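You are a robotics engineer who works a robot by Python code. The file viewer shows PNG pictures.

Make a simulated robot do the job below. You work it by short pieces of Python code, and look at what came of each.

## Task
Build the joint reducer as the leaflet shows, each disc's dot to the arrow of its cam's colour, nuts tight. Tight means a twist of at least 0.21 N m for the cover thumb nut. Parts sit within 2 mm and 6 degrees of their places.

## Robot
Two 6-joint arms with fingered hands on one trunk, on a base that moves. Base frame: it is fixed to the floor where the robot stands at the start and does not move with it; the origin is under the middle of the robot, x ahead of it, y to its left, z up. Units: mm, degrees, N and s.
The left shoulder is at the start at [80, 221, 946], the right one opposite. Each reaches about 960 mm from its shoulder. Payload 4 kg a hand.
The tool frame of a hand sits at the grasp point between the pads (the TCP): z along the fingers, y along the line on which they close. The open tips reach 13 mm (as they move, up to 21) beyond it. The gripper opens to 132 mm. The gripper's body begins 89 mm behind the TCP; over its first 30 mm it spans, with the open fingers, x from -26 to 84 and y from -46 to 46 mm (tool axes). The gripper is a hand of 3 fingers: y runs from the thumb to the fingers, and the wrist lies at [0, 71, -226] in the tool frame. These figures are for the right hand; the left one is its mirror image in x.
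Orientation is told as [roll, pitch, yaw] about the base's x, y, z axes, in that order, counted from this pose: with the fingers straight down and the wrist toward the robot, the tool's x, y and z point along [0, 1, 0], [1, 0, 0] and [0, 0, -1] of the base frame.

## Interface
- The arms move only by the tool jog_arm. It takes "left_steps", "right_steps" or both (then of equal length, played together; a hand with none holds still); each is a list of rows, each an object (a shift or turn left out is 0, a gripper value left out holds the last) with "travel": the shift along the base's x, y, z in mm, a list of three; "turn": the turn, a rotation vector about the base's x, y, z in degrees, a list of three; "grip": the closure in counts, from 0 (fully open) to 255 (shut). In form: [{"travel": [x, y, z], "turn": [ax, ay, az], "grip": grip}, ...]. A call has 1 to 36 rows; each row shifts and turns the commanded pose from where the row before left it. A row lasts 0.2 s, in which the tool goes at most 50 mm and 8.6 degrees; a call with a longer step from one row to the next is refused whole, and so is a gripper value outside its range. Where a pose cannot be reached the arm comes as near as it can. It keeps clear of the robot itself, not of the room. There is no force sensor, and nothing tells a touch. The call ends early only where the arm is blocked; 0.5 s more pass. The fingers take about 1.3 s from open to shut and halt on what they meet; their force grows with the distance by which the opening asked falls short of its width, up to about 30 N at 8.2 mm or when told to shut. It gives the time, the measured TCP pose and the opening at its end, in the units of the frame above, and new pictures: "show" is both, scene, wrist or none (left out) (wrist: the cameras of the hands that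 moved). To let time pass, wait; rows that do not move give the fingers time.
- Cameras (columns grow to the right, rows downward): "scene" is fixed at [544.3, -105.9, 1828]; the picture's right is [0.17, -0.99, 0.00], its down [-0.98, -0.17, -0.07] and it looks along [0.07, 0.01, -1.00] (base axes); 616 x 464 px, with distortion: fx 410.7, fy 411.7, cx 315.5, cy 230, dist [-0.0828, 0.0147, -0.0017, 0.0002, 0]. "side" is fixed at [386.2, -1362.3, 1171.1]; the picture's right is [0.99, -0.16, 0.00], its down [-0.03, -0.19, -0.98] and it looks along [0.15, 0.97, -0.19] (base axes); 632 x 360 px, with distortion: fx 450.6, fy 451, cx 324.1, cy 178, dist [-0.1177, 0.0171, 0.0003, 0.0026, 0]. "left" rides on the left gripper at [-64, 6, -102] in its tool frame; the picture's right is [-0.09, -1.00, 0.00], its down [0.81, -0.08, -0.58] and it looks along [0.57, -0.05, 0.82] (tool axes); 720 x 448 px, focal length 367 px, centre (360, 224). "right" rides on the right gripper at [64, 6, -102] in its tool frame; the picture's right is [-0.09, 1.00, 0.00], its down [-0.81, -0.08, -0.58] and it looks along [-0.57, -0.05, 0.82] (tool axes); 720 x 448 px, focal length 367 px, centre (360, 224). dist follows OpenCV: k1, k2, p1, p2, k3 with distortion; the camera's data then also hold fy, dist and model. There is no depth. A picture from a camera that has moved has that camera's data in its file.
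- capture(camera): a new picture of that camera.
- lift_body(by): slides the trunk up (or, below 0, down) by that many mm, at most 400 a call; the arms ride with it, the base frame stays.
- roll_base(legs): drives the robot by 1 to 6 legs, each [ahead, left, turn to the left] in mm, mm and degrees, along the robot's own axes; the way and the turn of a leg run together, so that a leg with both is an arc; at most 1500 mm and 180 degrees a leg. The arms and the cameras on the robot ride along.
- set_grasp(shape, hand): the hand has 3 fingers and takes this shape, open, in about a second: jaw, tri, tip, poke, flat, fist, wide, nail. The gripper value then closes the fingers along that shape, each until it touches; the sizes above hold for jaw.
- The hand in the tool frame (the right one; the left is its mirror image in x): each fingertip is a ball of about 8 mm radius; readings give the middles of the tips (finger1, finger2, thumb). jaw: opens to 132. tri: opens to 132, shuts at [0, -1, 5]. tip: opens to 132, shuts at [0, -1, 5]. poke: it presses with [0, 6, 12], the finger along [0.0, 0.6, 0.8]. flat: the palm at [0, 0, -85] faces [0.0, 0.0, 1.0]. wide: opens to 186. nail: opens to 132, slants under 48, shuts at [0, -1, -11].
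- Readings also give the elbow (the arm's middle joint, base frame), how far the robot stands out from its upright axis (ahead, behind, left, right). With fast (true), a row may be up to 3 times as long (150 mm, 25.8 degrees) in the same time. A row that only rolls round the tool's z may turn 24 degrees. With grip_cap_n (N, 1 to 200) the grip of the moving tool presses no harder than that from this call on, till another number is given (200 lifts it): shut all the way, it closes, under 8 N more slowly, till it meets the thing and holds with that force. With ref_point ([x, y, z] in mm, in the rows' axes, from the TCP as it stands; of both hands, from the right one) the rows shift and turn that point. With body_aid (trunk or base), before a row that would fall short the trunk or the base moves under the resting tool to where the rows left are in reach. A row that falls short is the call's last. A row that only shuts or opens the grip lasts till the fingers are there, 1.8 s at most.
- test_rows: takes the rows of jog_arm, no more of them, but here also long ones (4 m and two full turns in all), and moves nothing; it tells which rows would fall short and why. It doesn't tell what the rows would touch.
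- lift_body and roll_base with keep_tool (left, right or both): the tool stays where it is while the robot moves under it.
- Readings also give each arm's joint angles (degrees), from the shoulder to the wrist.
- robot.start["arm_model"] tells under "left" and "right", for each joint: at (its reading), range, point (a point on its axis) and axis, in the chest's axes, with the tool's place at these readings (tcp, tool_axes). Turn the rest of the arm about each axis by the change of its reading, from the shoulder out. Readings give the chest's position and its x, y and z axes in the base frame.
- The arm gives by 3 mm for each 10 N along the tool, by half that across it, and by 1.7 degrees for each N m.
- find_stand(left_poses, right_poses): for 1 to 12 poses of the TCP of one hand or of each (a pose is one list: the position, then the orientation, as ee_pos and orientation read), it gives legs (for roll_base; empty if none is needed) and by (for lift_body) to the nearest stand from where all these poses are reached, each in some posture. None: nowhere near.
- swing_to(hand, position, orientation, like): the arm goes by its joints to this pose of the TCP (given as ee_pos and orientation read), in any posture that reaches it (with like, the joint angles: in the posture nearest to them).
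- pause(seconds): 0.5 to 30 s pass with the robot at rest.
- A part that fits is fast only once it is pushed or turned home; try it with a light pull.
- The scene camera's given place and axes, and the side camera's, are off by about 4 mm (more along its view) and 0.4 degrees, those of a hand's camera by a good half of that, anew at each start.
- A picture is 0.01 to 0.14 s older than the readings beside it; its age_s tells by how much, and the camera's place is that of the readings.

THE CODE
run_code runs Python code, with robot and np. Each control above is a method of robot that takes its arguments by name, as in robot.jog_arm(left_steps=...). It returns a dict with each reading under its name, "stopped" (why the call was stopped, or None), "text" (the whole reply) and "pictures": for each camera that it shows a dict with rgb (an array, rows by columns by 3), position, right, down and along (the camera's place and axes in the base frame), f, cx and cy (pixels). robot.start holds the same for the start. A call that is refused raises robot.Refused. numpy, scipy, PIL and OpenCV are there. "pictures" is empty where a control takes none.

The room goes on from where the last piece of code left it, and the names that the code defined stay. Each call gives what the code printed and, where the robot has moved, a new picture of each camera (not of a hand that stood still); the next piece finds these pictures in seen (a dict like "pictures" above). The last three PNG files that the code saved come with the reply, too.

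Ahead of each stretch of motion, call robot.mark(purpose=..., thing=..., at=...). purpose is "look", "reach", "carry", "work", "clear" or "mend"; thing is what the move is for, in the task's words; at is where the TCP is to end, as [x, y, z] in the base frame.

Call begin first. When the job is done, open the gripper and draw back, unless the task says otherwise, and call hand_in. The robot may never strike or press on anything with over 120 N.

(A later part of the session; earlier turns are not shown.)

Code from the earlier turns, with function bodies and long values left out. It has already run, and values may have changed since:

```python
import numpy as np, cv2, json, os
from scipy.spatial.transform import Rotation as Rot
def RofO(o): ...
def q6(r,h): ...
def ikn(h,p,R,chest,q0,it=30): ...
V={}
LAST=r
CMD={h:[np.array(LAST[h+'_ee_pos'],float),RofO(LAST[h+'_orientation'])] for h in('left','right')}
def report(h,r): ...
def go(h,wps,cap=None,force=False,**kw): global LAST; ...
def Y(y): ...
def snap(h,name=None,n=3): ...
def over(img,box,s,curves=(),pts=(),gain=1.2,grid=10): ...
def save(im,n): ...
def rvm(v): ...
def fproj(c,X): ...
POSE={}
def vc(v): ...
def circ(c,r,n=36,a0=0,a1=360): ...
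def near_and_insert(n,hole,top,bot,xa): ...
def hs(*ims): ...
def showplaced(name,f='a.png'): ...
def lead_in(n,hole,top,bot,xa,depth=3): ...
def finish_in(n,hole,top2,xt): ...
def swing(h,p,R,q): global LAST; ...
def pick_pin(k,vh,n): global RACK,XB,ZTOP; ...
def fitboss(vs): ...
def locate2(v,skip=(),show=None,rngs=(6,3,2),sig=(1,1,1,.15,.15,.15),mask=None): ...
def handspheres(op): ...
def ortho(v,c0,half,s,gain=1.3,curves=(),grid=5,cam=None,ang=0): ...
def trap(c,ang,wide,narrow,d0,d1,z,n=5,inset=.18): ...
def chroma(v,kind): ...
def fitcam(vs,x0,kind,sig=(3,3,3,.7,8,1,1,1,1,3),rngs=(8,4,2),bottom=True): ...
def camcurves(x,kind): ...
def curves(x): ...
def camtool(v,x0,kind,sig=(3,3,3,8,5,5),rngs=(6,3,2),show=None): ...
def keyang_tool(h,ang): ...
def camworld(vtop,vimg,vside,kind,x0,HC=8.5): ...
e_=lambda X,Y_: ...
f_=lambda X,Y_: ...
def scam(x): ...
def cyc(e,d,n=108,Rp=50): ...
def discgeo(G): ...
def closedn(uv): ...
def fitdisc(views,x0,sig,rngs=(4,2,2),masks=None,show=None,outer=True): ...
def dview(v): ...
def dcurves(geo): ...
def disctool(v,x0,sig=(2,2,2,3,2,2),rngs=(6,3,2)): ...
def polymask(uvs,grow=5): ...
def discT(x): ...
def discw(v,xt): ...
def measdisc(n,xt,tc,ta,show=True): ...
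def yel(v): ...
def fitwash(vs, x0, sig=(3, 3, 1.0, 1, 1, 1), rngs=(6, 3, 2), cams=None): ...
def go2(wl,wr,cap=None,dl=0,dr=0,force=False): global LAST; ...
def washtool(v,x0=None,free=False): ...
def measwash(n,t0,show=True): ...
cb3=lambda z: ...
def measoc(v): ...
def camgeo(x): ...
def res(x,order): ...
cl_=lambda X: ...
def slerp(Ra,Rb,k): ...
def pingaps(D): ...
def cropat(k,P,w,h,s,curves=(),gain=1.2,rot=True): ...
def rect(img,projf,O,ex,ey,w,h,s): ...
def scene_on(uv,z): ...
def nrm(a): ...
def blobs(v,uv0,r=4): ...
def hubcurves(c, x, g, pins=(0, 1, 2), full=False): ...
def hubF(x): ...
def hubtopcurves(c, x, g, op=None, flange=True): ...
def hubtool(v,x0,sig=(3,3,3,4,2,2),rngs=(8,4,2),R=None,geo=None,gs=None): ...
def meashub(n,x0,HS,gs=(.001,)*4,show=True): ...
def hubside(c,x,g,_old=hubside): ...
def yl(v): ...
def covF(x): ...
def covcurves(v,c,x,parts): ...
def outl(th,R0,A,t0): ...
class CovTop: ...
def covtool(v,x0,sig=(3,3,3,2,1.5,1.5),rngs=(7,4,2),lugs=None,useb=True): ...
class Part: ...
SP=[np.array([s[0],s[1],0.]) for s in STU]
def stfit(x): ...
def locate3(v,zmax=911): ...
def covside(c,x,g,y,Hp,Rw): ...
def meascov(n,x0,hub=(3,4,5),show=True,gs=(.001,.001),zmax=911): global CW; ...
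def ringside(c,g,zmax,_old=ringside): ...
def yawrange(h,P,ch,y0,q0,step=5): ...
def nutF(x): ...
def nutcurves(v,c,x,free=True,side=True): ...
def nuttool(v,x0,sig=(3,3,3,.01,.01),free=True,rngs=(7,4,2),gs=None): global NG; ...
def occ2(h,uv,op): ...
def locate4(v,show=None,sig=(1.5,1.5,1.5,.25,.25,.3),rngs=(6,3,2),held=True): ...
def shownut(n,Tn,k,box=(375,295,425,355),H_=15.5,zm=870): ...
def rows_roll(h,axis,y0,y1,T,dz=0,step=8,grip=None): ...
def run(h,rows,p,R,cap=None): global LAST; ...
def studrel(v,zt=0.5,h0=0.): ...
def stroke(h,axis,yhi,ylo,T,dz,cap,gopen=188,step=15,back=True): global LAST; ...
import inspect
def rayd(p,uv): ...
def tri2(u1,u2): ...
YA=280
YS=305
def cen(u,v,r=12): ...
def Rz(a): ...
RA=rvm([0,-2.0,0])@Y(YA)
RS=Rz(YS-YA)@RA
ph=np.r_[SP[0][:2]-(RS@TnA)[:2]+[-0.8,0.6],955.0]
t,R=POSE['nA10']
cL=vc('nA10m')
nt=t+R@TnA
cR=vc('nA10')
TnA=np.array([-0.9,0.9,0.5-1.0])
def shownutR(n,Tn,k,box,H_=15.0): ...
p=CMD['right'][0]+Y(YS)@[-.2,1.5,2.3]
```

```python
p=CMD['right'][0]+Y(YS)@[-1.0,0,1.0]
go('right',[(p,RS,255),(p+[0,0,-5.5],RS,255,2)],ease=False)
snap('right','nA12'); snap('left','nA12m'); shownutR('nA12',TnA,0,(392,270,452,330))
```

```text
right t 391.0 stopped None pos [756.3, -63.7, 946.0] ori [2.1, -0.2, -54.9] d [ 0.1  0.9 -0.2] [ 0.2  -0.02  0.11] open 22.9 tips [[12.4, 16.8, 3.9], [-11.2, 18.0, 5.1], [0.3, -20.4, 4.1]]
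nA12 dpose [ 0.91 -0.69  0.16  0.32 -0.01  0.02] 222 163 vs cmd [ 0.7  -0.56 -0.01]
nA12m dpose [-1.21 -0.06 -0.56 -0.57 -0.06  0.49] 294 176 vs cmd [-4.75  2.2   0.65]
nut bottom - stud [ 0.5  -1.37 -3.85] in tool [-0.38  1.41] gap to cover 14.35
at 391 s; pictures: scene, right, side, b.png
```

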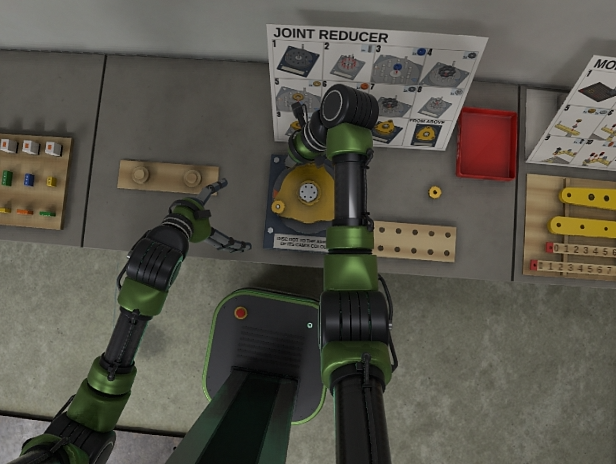

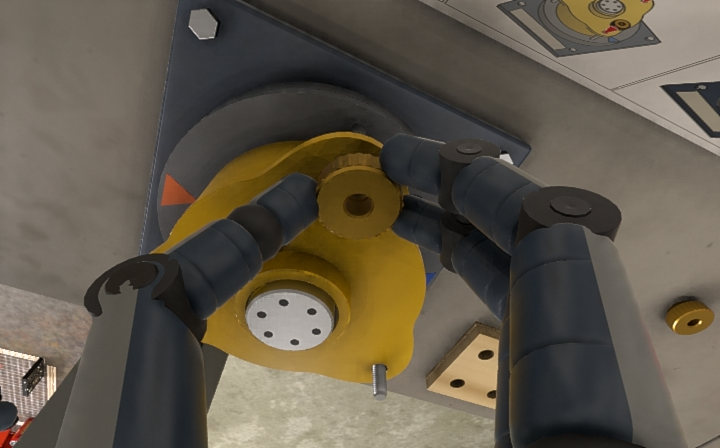

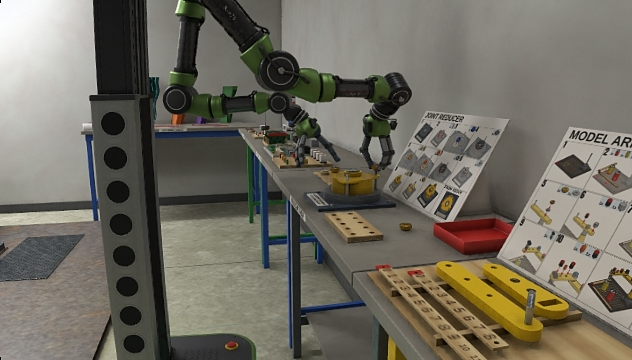

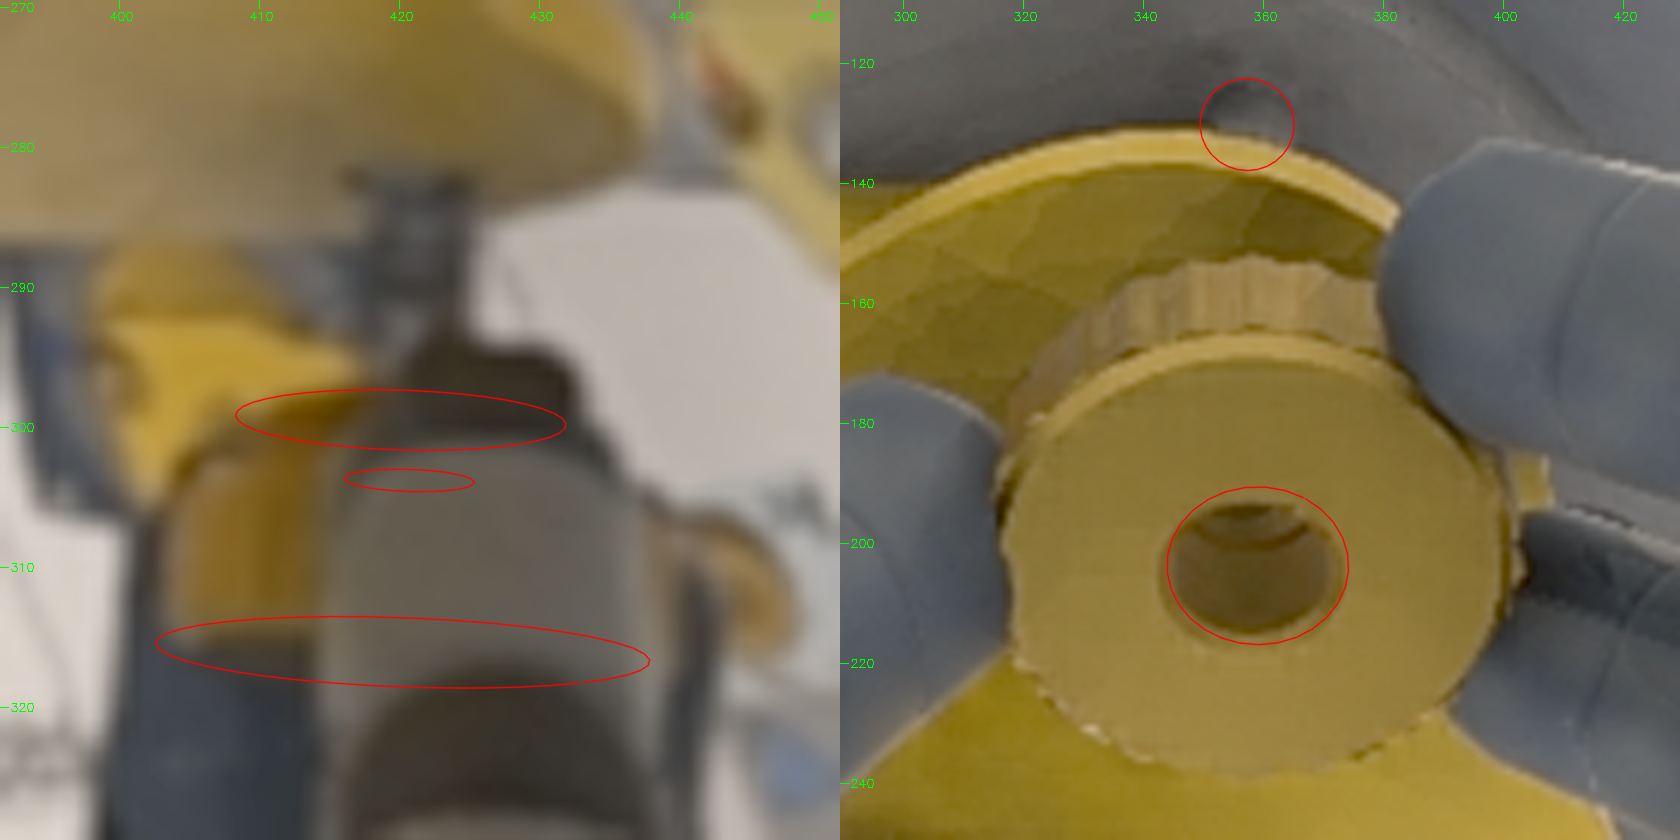

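```python
p=CMD['right'][0]+Y(YS)@[0,-0.7,2.5]
go('right',[(p,RS,255),(p+[0,0,-9.0],RS,255,3)],ease=False)
snap('right','nA13'); snap('left','nA13m'); shownutR('nA13',TnA,0,(392,265,452,325))
x,im=studrel('nA13',zt=-0.5); save(im,'a.png')
```

```text
right t 392.2 stopped None pos [756.1, -62.5, 935.5] ori [2.1, -0.3, -54.9] d [0.3 1.5 0.8] [ 0.11 -0.08  0.11] open 23.0 tips [[12.4, 16.8, 3.9], [-11.2, 18.0, 5.1], [0.3, -20.4, 4.1]]
nA13 dpose [ 1.48 -1.16 -0.43  0.29 -0.01  0.05] 220 167 vs cmd [ 0.62 -0.74  0.24]
nA13m dpose [-0.93 -0.27 -0.32 -0.56  0.06  0.48] 292 177 vs cmd [-4.41  2.24  0.8 ]
nut bottom - stud [  0.03  -0.98 -15.1 ] in tool [-0.55  0.82] gap to cover 3.1
nA13 stud over nut top -0.88 axis in tool [-1.4   0.31] [ 3.07 14.45  5.02] 44 37
at 392 s; pictures: scene, right, side, b.png, a.png
```

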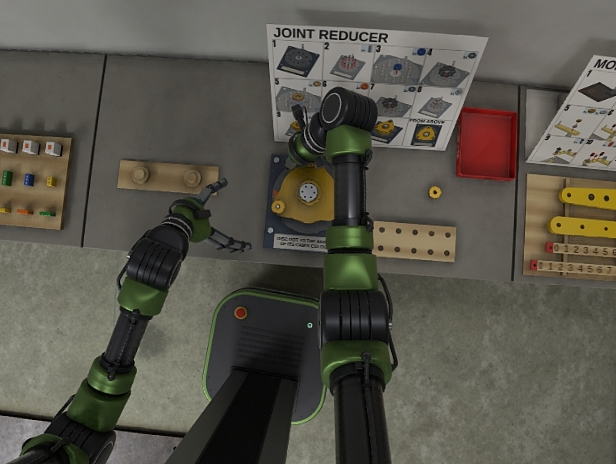

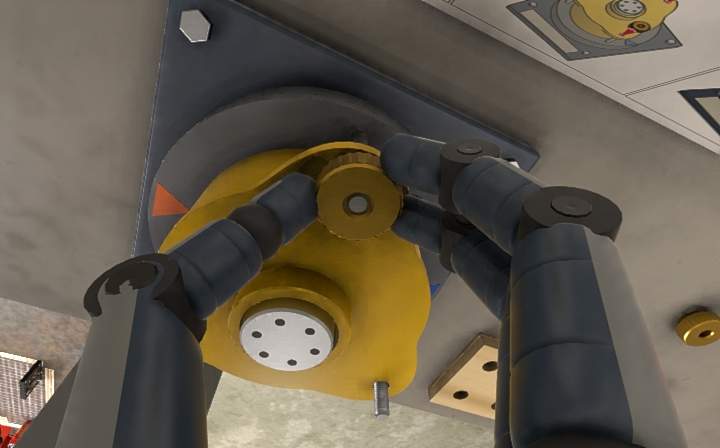

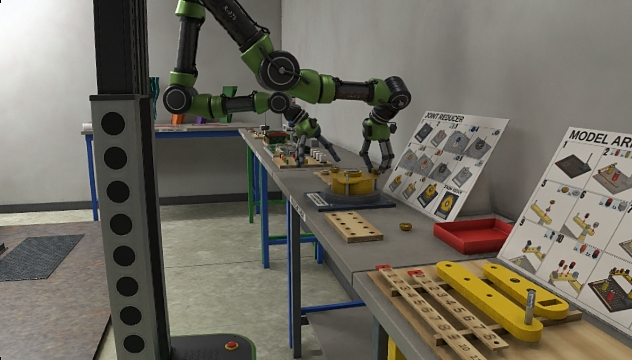

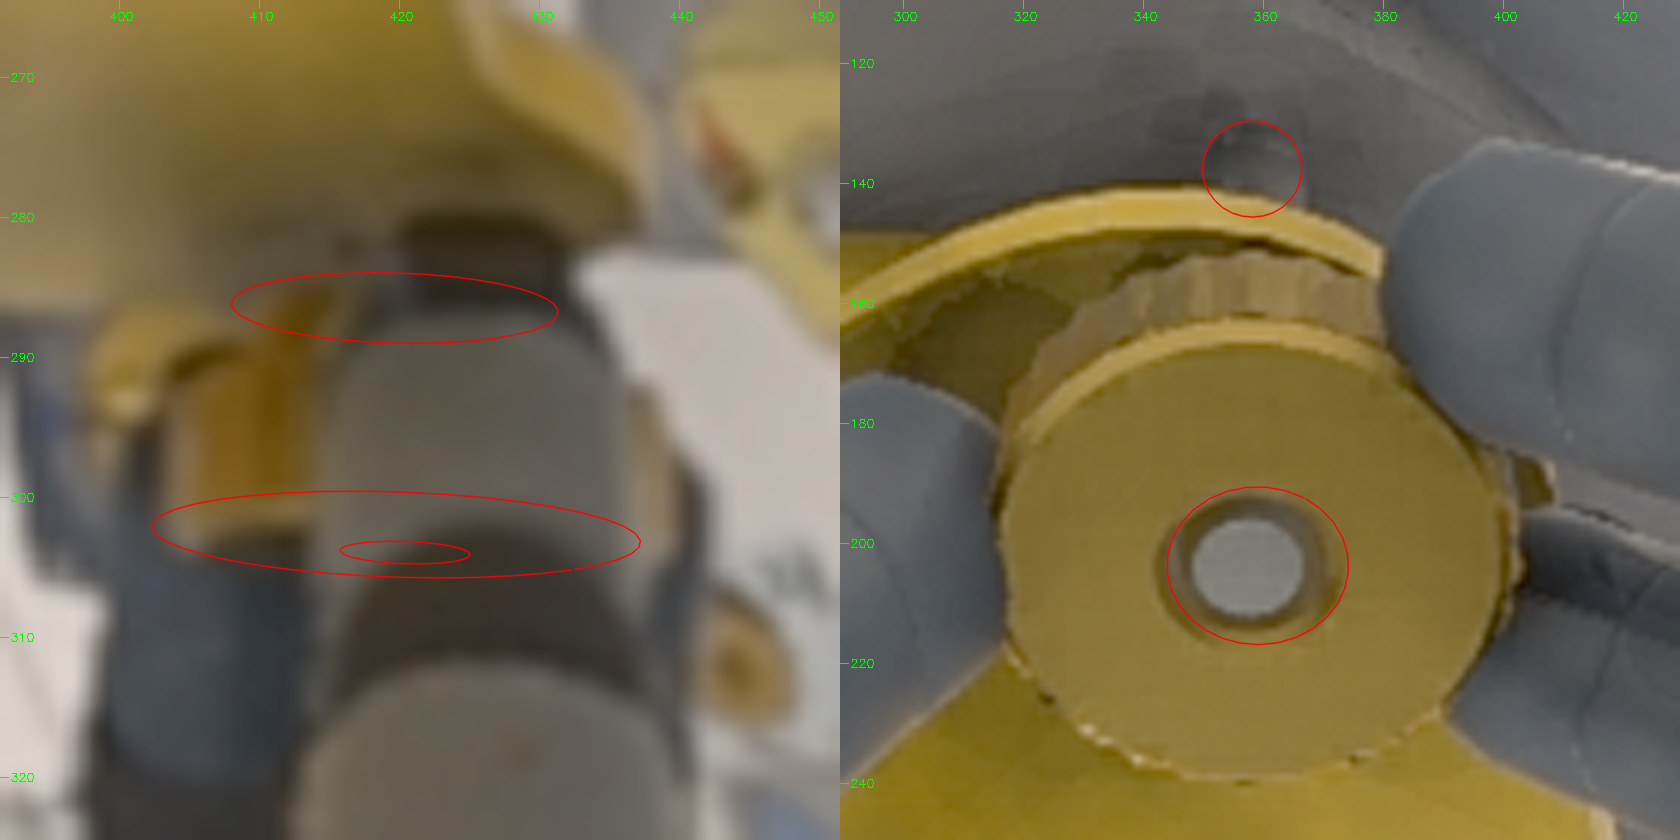

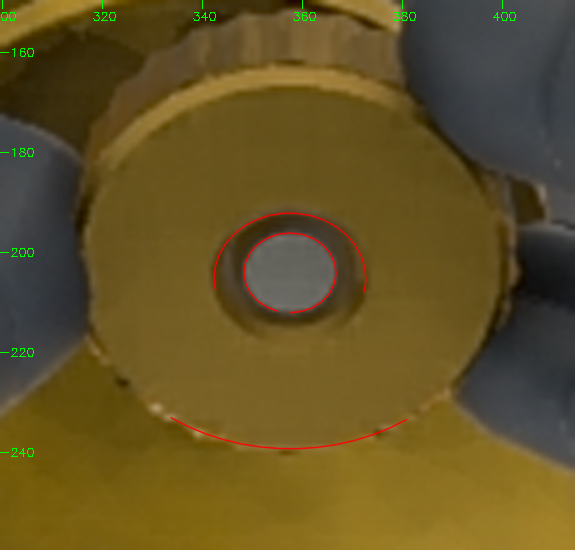

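```python
print(yawrange('right',[756,-65,934],LAST['chest position'],270,q6(LAST,'right'),step=2))
def yawof(R):
    y=np.degrees(np.arctan2(R[1,1],R[0,1]))%360
    return y+360 if y<100 else y
def turnR(h,d,T,cap,dz=0.,step=8):
    """turn by d degrees about the vertical through the tool point T, grip shut"""
    p,R=CMD[h]; n=max(int(np.ceil(abs(d)/step)),1); w=np.r_[.5,np.ones(n-1),.5] if n>2 else np.ones(n); w=w/w.sum()
    rows=[{'travel':[0,0,float(dz)],'grip':255}] if dz else []
    rows+=[{'turn':[0,0,float(d*k)],'grip':255} for k in w]
    ref=R@np.array(T,float); R2=Rz(d)@R; p2=p+ref-R2@np.array(T,float)+[0,0,dz]
    global LAST
    r=robot.jog_arm(**{h+'_steps':rows},grip_cap_n=cap,ref_point=[float(a) for a in ref]); LAST=r; CMD[h]=[p2,R2]; report(h,r)
    if r['stopped']: print(r['text'])
    return r
robot.mark(purpose='work',thing='thumb nut',at=[756.1,-65.1,933.0])
turnR('right',-95,(-1.2,0.4,3),10,dz=-1.3,step=8.2)
snap('right','nA14'); x,im=studrel('nA14',zt=-1.0); save(im,'a.png'); locate4('nA14')
```

```text
(204, 392)
right t 395.6 stopped None pos [756.6, -66.0, 934.4] ori [2.0, -0.3, -150.0] d [ 0.6 -0.2  1. ] [-0.   -0.06  0.01] open 23.3 tips [[12.4, 16.8, 3.9], [-12.3, 17.4, 3.9], [-0.5, -19.9, 3.5]]
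nA14 stud over nut top -0.01 axis in tool [-0.92 -0.07] [ 3.06 14.45  5.04] 44 41
nA14 dpose [ 0.25  2.51 -1.71  0.12  0.36  0.5 ] 124 91 vs cmd [ 0.17  2.15 -0.42]
at 396 s; pictures: scene, right, side, a.png
```

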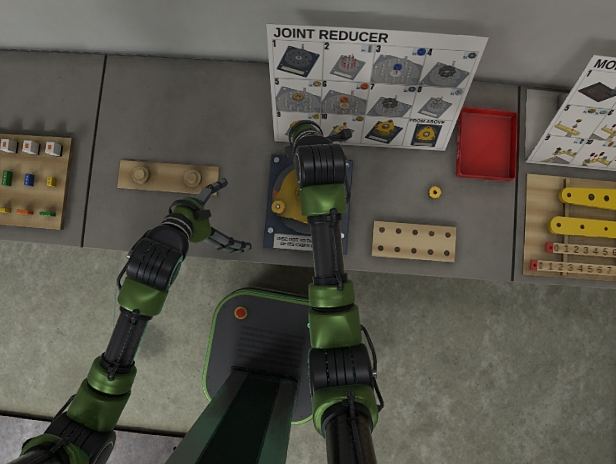

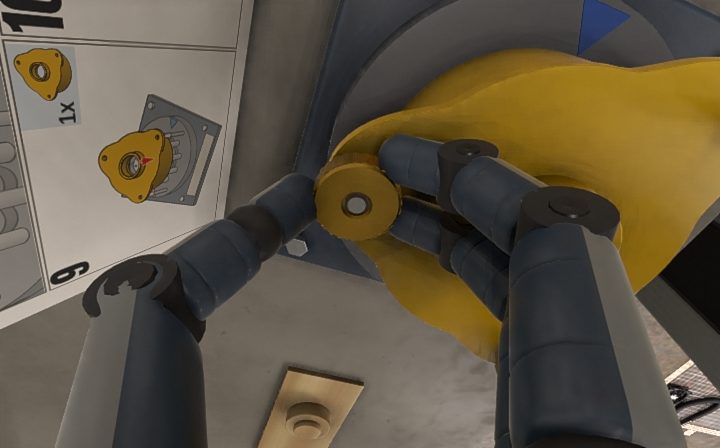

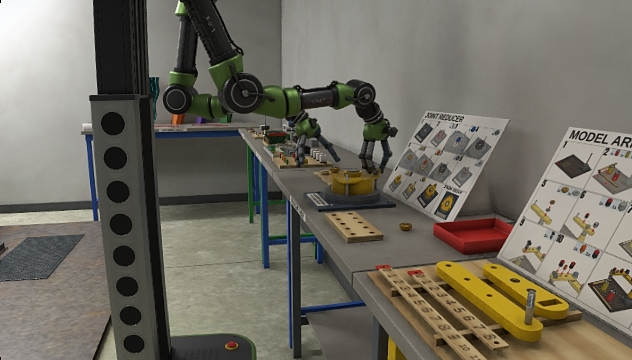

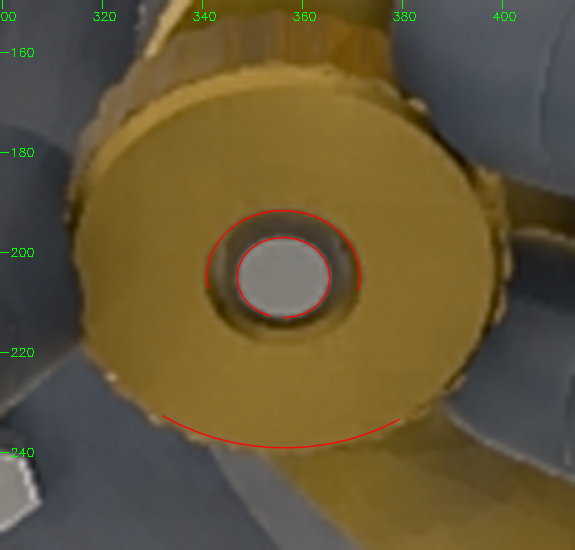

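```python
ch=LAST['chest position']; q=q6(LAST,'right'); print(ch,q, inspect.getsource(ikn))
for y in range(210,400,10):
    q,e,mg=ikn('right',np.array([756,-65,934.]),Y(y),ch,q,40); print(y,q.round(),round(e,2),round(mg,1))
print([ (j['range']) for j in robot.start['arm_model']['right']['joints']] if 'joints' in robot.start['arm_model']['right'] else robot.start['arm_model']['right'])
r=robot.test_rows(right_steps=[{'turn':[0,0,20]}]*9); print(r['text'])
```

```text
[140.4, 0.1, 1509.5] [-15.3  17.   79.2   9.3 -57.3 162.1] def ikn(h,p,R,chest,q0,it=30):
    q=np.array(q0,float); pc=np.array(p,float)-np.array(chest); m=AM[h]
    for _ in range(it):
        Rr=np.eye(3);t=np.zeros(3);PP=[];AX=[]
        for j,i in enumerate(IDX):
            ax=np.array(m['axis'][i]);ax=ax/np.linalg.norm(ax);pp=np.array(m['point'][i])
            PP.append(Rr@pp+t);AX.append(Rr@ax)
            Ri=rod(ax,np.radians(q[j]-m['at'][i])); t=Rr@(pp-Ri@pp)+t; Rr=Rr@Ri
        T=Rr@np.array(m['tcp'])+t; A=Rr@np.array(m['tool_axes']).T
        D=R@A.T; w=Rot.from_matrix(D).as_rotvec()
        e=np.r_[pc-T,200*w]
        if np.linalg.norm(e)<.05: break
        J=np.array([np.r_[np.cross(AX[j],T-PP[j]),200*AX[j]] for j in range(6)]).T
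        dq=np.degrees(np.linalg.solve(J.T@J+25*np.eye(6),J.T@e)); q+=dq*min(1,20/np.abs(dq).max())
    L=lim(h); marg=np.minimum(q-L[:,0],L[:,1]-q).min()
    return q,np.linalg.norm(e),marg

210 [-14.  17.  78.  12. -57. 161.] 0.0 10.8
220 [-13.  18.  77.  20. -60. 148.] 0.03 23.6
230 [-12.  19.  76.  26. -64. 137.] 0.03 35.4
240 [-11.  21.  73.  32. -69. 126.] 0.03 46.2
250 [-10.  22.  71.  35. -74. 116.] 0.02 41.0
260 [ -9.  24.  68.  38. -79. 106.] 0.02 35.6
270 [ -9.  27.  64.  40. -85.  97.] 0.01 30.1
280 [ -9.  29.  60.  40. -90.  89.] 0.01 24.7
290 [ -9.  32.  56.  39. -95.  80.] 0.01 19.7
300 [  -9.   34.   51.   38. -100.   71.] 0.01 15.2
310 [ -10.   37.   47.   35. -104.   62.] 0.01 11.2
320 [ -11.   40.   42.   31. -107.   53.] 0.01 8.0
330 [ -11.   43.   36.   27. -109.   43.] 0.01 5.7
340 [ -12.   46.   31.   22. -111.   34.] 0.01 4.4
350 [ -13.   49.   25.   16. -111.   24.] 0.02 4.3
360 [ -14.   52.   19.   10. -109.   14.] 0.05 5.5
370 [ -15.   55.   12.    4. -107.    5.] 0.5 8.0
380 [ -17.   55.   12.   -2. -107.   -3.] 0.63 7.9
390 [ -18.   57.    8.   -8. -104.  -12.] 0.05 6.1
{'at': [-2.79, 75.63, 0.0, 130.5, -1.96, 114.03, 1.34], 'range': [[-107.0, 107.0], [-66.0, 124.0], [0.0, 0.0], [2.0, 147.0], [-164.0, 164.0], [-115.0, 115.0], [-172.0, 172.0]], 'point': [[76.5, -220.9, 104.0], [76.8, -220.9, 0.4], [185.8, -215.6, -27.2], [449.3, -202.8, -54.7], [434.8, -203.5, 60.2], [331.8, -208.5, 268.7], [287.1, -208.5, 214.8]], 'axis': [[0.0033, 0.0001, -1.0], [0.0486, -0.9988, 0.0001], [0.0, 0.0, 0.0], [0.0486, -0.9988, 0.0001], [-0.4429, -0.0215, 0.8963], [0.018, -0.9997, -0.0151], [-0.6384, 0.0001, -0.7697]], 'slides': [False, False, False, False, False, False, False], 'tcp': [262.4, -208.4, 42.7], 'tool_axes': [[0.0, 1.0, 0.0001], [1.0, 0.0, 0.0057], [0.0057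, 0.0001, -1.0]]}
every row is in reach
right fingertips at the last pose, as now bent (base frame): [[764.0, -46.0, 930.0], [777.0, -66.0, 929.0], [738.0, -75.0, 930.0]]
at 396 s; pictures: scene, side
```

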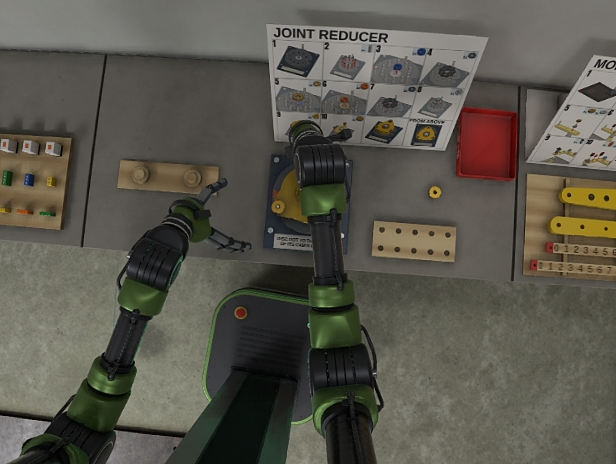

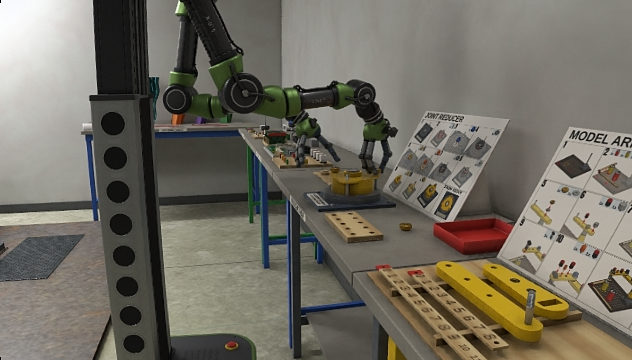

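```python
def stroke2(h,axis,yhi,ylo,T,z,cap,gopen=188,step=20):
    global LAST
    p,R=CMD[h]; y0=yawof(R); T=np.array(T,float)
    def roll(d,grip):
        n=int(np.ceil(abs(d)/step)); w=np.r_[.5,np.ones(n-1),.5]; w/=w.sum(); return [{'turn':[0,0,float(d*k)],'grip':grip} for k in w]
    ref=R@T; a0=p+ref; a1=np.r_[axis[:2],z+(Y(y0)@T)[2]]
    first={'travel':(a1-a0).tolist(),'turn':np.degrees(Rot.from_matrix(Y(y0)@R.T).as_rotvec()).tolist(),'grip':gopen}
    rows=[{'grip':gopen},first]+roll(yhi-y0,gopen)+[{'grip':255}]+roll(ylo-yhi,255)
    R2=Y(ylo); p2=a1-R2@T
    r=robot.jog_arm(**{h+'_steps':rows},grip_cap_n=cap,ref_point=[float(a) for a in ref]); LAST=r; CMD[h]=[p2,R2]; report(h,r)
    if r['stopped']: print(r['text'])
    return r
p,R=CMD['right']; print(p+R@[-.92,-.07,0]-SP[0])
AX0=SP[0][:2]+[0.2,-0.3]; TR=(-0.6,0.7,0)
stroke2('right',AX0,330,210,TR,934.2,12)
snap('right','sA1'); x,im=studrel('sA1',zt=-0.7,h0=.4); save(im,'a.png')
```

```text
[-5.13625030e-01  1.45234663e-01  9.33367956e+02]
right t 401.8 stopped None pos [758.8, -65.5, 932.4] ori [-0.1, -0.1, -149.9] d [ 1.6  0.  -1.8] [0.04 0.14 0.1 ] open 19.4 tips [[11.9, 17.3, 5.6], [-12.1, 17.5, 4.8], [-0.3, -18.5, 3.9]]
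sA1 stud over nut top 0.56 axis in tool [-1.83  0.6 ] [ 3.08 14.45  5.04] 44 39
at 402 s; pictures: scene, right, side, a.png
```

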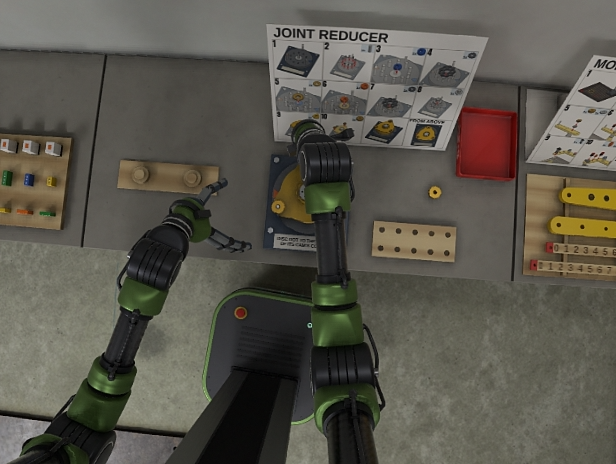

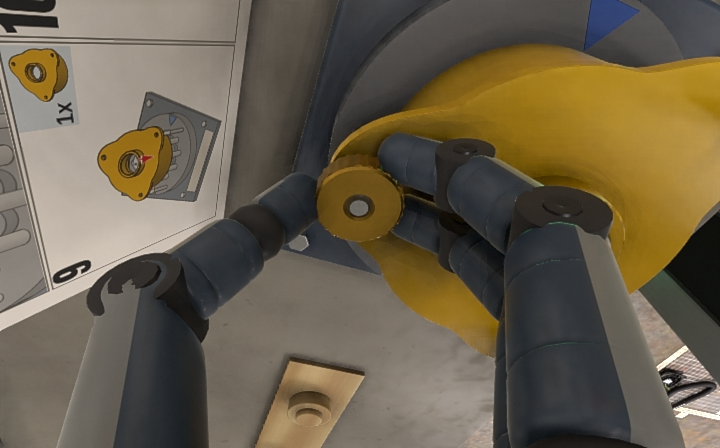

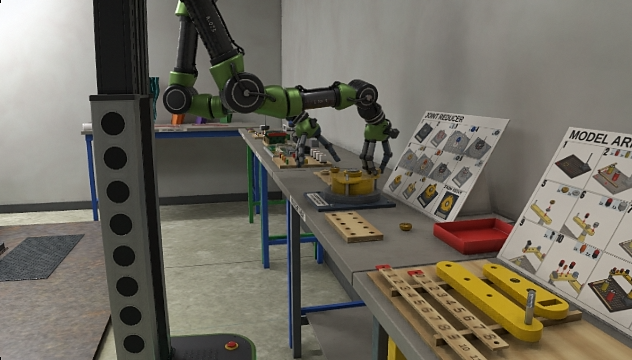

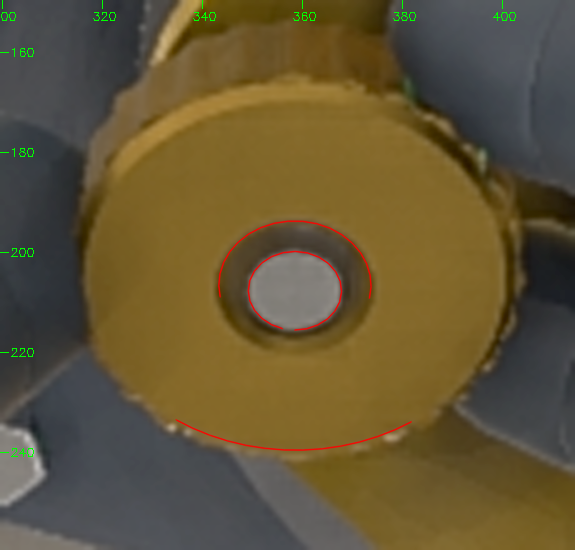

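```python
ims=[]; hh=0.56
for i,z in zip((2,3,4),(934.6,934.4,934.1)):
    stroke2('right',AX0,330,210,TR,z,12)
    snap('right',f'sA{i}'); x,im=studrel(f'sA{i}',zt=-1.2,h0=hh+.4); ims.append(im); hh=x[2]
    d=np.array(LAST['right_ee_pos'])-CMD['right'][0]
    if hh>2.2 or np.hypot(*d[:2])>3.5 or LAST['stopped']: break
save(hs(*ims),'a.png')
```

```text
right t 407.8 stopped None pos [757.0, -65.1, 934.9] ori [-0.2, 0.3, -150.2] d [-0.2  0.4  0.3] [ 0.32 -0.16 -0.2 ] open 19.4 tips [[12.3, 15.9, 4.7], [-12.1, 17.5, 4.8], [0.5, -19.8, 3.9]]
sA2 stud over nut top 0.83 axis in tool [-0.9   0.11] [ 3.   14.45  5.03] 44 44
right t 413.5 stopped None pos [757.1, -65.0, 934.4] ori [0.0, 0.1, -150.0] d [-0.1  0.5  0. ] [ 0.05 -0.09 -0.  ] open 20.6 tips [[12.3, 15.9, 4.7], [-12.1, 17.5, 4.8], [-0.2, -19.1, 3.5]]
sA3 stud over nut top 1.26 axis in tool [-0.25  0.45] [ 3.01 14.45  5.03] 44 44
right t 419.5 stopped None pos [758.7, -64.3, 934.3] ori [0.0, 0.1, -150.1] d [1.5 1.2 0.2] [ 0.05 -0.09 -0.1 ] open 20.1 tips [[11.2, 16.2, 5.5], [-12.3, 18.4, 5.4], [-0.2, -19.1, 3.5]]
sA4 stud over nut top 1.64 axis in tool [-0.21  1.12] [ 2.99 14.45  5.02] 44 44
at 419 s; pictures: scene, side, a.png
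```

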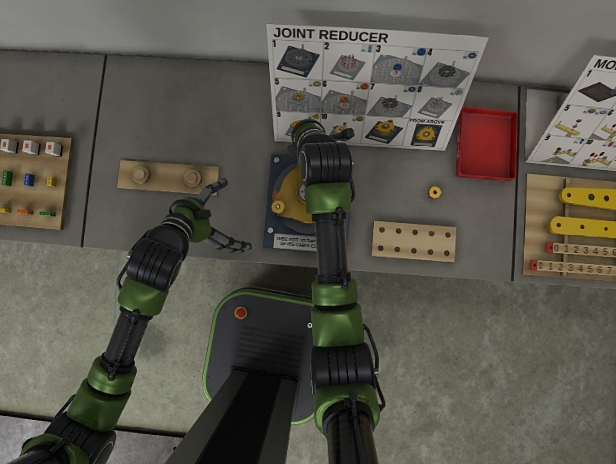

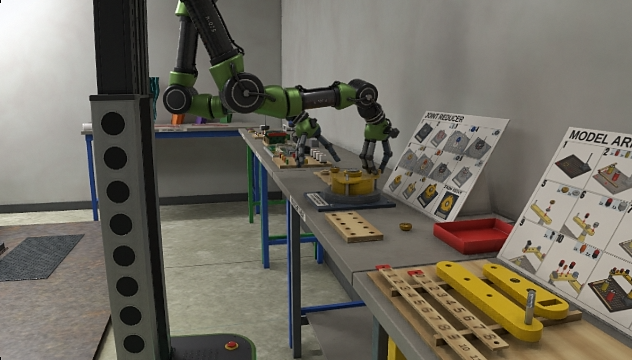

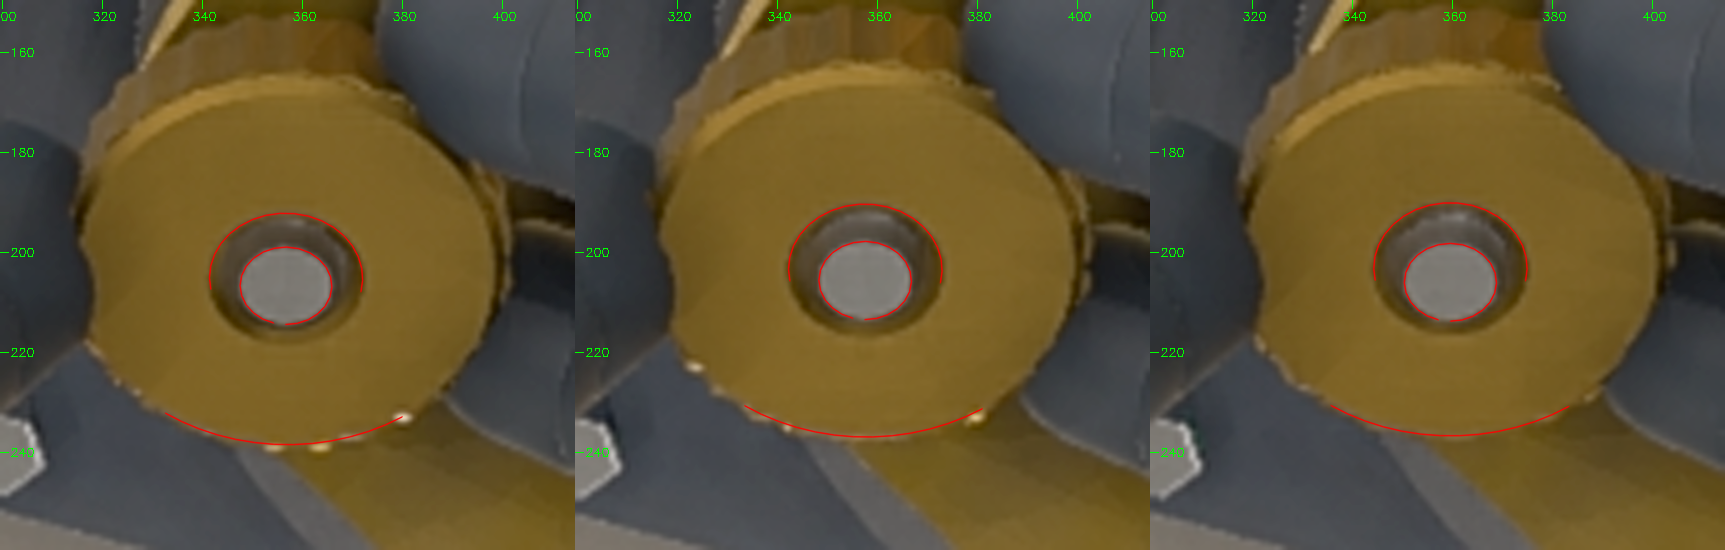

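```python
ims=[]
for i,z in zip((5,6),(933.5,933.1)):
    stroke2('right',AX0,330,210,TR,z,12)
    snap('right',f'sA{i}'); x,im=studrel(f'sA{i}',zt=-0.3,h0=hh+.4); ims.append(im); hh=x[2]
    d=np.array(LAST['right_ee_pos'])-CMD['right'][0]
    if hh>2.25 or np.hypot(*d[:2])>3.5 or LAST['stopped']: break
snap('left','sA6m')
save(hs(*ims),'a.png'); save(over(V['sA6m']['rgb'],(385,255,460,320),12,[],gain=1.5,grid=10),'b.png')
```

```text
right t 425.1 stopped None pos [758.7, -64.4, 934.1] ori [-0.1, 0.1, -150.0] d [1.5 1.1 0.6] [ 0.14 -0.04  0.  ] open 20.0 tips [[11.2, 16.2, 5.5], [-11.9, 18.4, 5.0], [-0.2, -19.1, 3.5]]
sA5 stud over nut top 2.18 axis in tool [-0.54  0.99] [ 3.01 14.45  5.03] 44 44
right t 430.7 stopped None pos [758.6, -63.8, 933.5] ori [-0.3, 0.4, -150.3] d [1.4 1.7 0.4] [ 0.46 -0.2  -0.3 ] open 20.1 tips [[11.2, 16.2, 5.5], [-11.9, 18.4, 5.0], [-0.2, -19.1, 3.5]]
sA6 stud over nut top 2.6 axis in tool [-0.53  0.81] [ 3.   14.45  5.03] 44 44
at 431 s; pictures: scene, side, a.png, b.png
```

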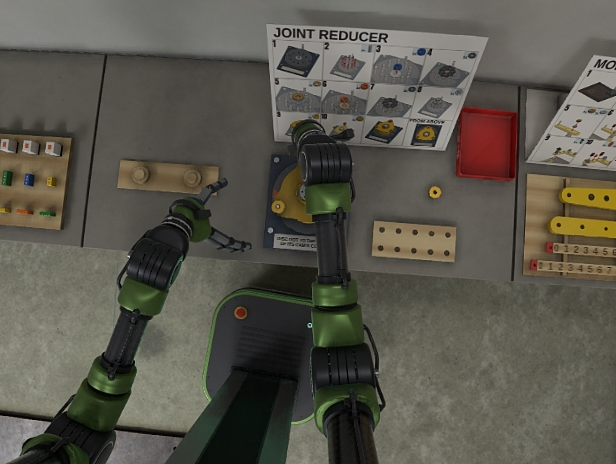

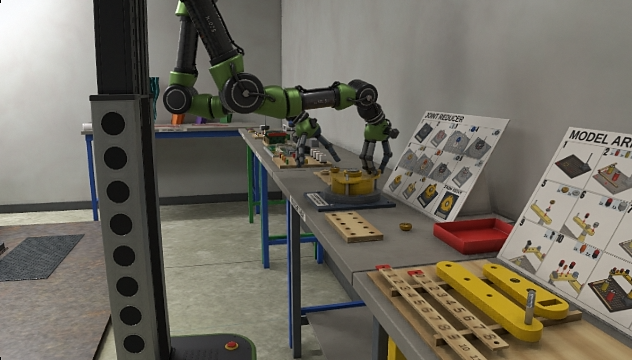

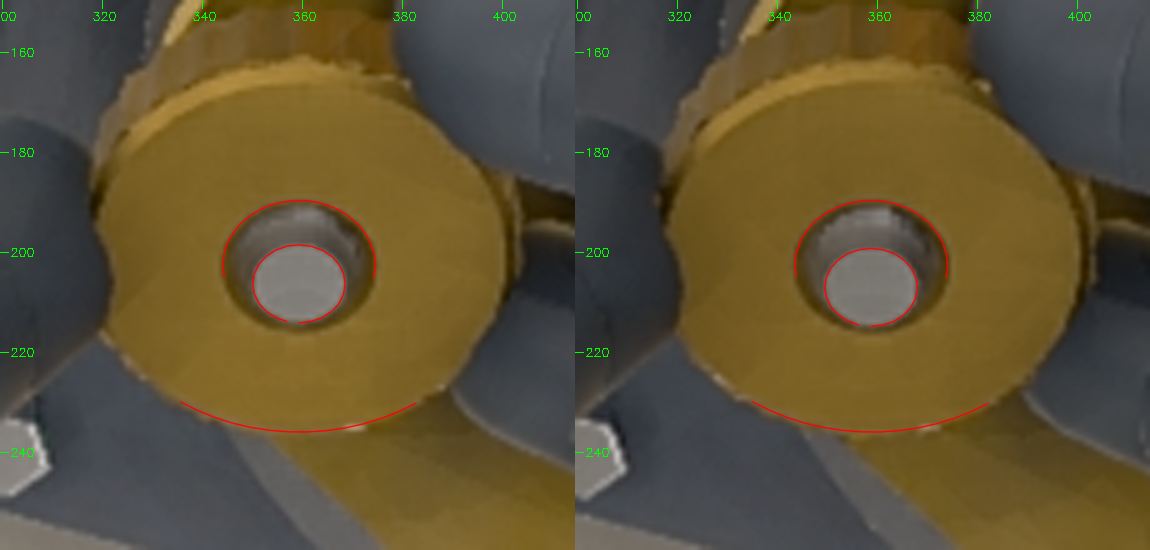

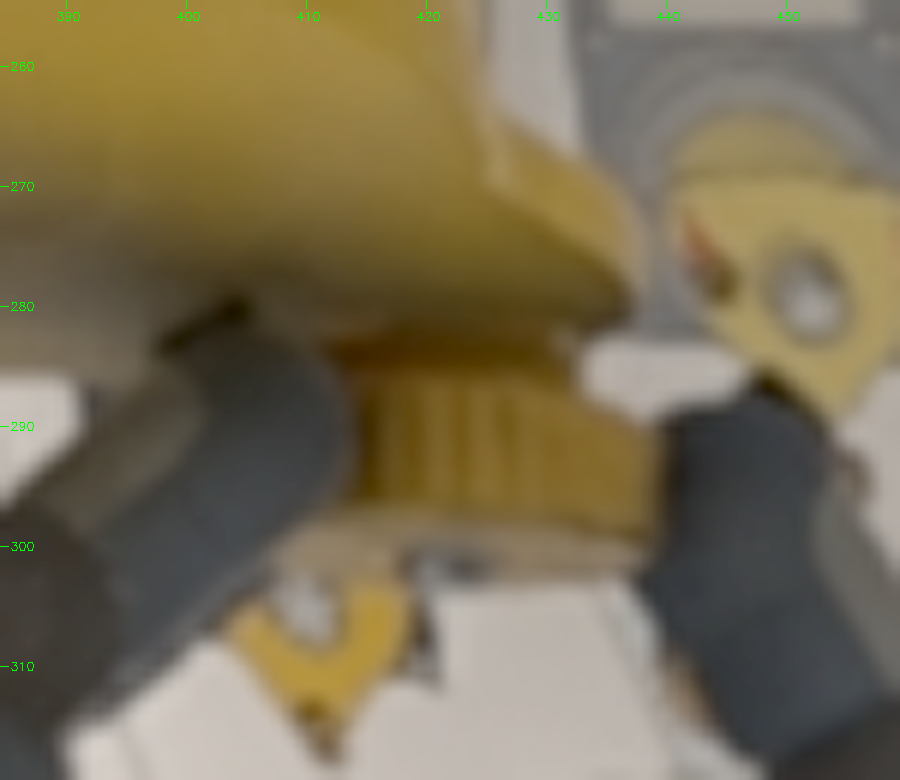

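```python
def lagof(h):
    d=np.array(LAST[h+'_ee_pos'])-CMD[h][0]; dr=np.degrees(Rot.from_matrix(RofO(LAST[h+'_orientation'])@CMD[h][1].T).as_rotvec()); return d,dr
def loaded(h):
    d,dr=lagof(h); tp=np.array(LAST[h+'_fingertips'])
    return np.hypot(*d[:2])>3.2 or dr[2]>.45 or abs(tp[0,1]-tp[1,1])>4.5 or bool(LAST['stopped'])
ims=[]
stroke2('right',AX0,330,280,TR,932.5,20)
for i in range(4):
    snap('right',f'tA{i}'); x,im=studrel(f'tA{i}',zt=0.,h0=hh+.1); ims.append(im); hh=x[2]
    if loaded('right') or yawof(CMD['right'][1])<215: break
    turnR('right',-23.3,TR,20,step=8)
save(hs(*ims),'a.png')
```

```text
right t 435.6 stopped None pos [757.1, -63.4, 933.3] ori [0.0, 0.2, -80.1] d [0.3 1.2 0.8] [ 0.2   0.03 -0.1 ] open 23.1 tips [[12.3, 16.1, 4.3], [-11.9, 18.4, 5.0], [0.8, -19.3, 2.4]]
tA0 stud over nut top 0.94 axis in tool [-1.09  0.3 ] [ 3.96 14.45  5.02] 41 28
right t 436.9 stopped None pos [757.5, -63.8, 933.3] ori [0.0, 0.0, -103.1] d [0.4 1.  0.8] [0.  0.  0.2] open 22.9 tips [[12.3, 16.1, 4.3], [-11.9, 18.4, 5.0], [0.8, -19.3, 2.4]]
tA1 stud over nut top 0.7 axis in tool [-1.1   0.35] [ 3.92 14.45  5.02] 44 24
right t 438.2 stopped None pos [757.4, -64.7, 932.3] ori [0.0, 0.0, -126.7] d [ 0.2  0.5 -0.2] [ 0.   0.  -0.1] open 22.9 tips [[12.3, 16.1, 4.3], [-11.9, 18.4, 5.0], [0.8, -19.3, 2.4]]
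tA2 stud over nut top 0.57 axis in tool [-1.06  0.35] [ 3.98 14.45  5.02] 41 21
right t 439.4 stopped None pos [758.2, -64.9, 932.4] ori [0.0, 0.1, -149.7] d [ 1.   0.6 -0.1] [ 0.05 -0.09  0.2 ] open 22.8 tips [[12.3, 16.1, 4.3], [-11.9, 18.4, 5.0], [0.8, -19.3, 2.4]]
tA3 stud over nut top 3.09 axis in tool [-1.13  0.55] [ 3.02 14.45  5.04] 44 43
at 439 s; pictures: scene, side
```

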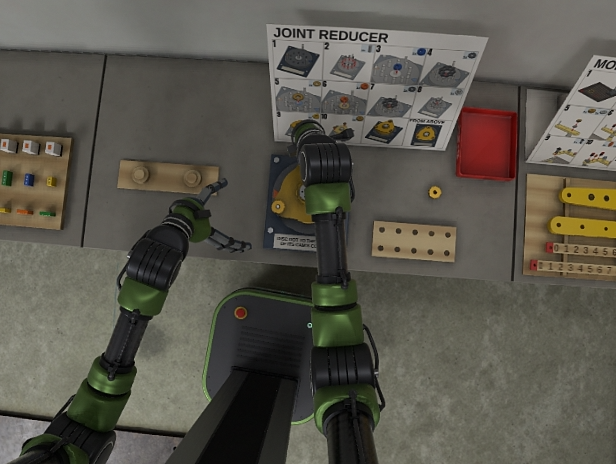

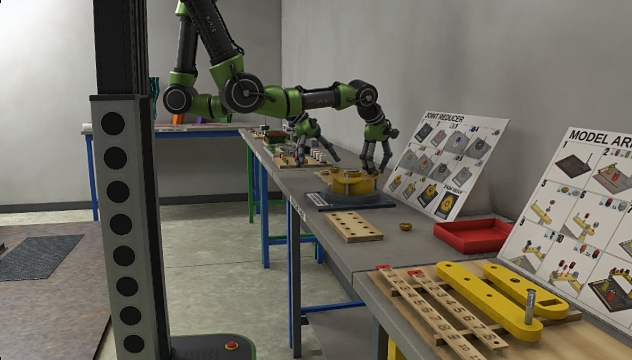

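```python
stroke2('right',AX0,330,300,TR,932.5,20)
for i in range(6):
    snap('right',f'uA{i}')
    if loaded('right') or yawof(CMD['right'][1])<215: break
    turnR('right',-18,TR,20,step=7)
v=f'uA{i}'; x,im=studrel(v,zt=0.,h0=3.3)
save(hs(im,over(V[v]['rgb'],(290,130,430,265),4.07,[],gain=1.5,grid=20)),'a.png')
```

```text
right t 444.3 stopped None pos [755.9, -62.6, 932.9] ori [-0.1, 0.1, -60.1] d [-0.6  1.9  0.4] [ 0.04  0.14 -0.1 ] open 18.9 tips [[12.2, 17.2, 4.1], [-11.9, 18.4, 5.0], [0.2, -18.7, 3.9]]
right t 445.4 stopped None pos [757.4, -62.6, 934.0] ori [-0.1, 0.2, -77.9] d [0.6 2.  1.5] [0.17 0.14 0.1 ] open 19.0 tips [[11.4, 16.2, 5.2], [-11.9, 18.4, 5.0], [0.2, -18.7, 3.9]]
right t 446.7 stopped None pos [757.9, -62.9, 933.8] ori [0.2, 0.0, -96.0] d [0.9 1.8 1.3] [-0.02 -0.2  -0.  ] open 18.9 tips [[11.4, 16.2, 5.2], [-11.9, 18.4, 5.0], [0.2, -18.7, 3.9]]
right t 447.9 stopped None pos [756.9, -62.9, 932.3] ori [0.3, 0.0, -114.0] d [-0.3  2.1 -0.2] [-0.12 -0.27 -0.  ] open 18.9 tips [[11.4, 16.2, 5.2], [-11.9, 18.4, 5.0], [0.2, -18.7, 3.9]]
right t 449.1 stopped None pos [757.2, -64.0, 933.9] ori [0.3, -0.1, -132.0] d [-0.   1.2  1.4] [-0.28 -0.16  0.  ] open 18.9 tips [[11.4, 16.2, 5.2], [-11.9, 18.4, 5.0], [0.2, -18.7, 3.9]]
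right t 450.5 stopped None pos [757.1, -64.5, 933.9] ori [0.1, 0.3, -150.0] d [-0.1  1.   1.4] [ 0.06 -0.31 -0.  ] open 18.9 tips [[11.4, 16.2, 5.2], [-12.1, 17.4, 4.6], [0.2, -18.7, 3.9]]
uA5 stud over nut top 3.51 axis in tool [-0.48  0.43] [ 2.99 14.45  5.02] 44 43
at 450 s; pictures: scene, right, side, a.png
```

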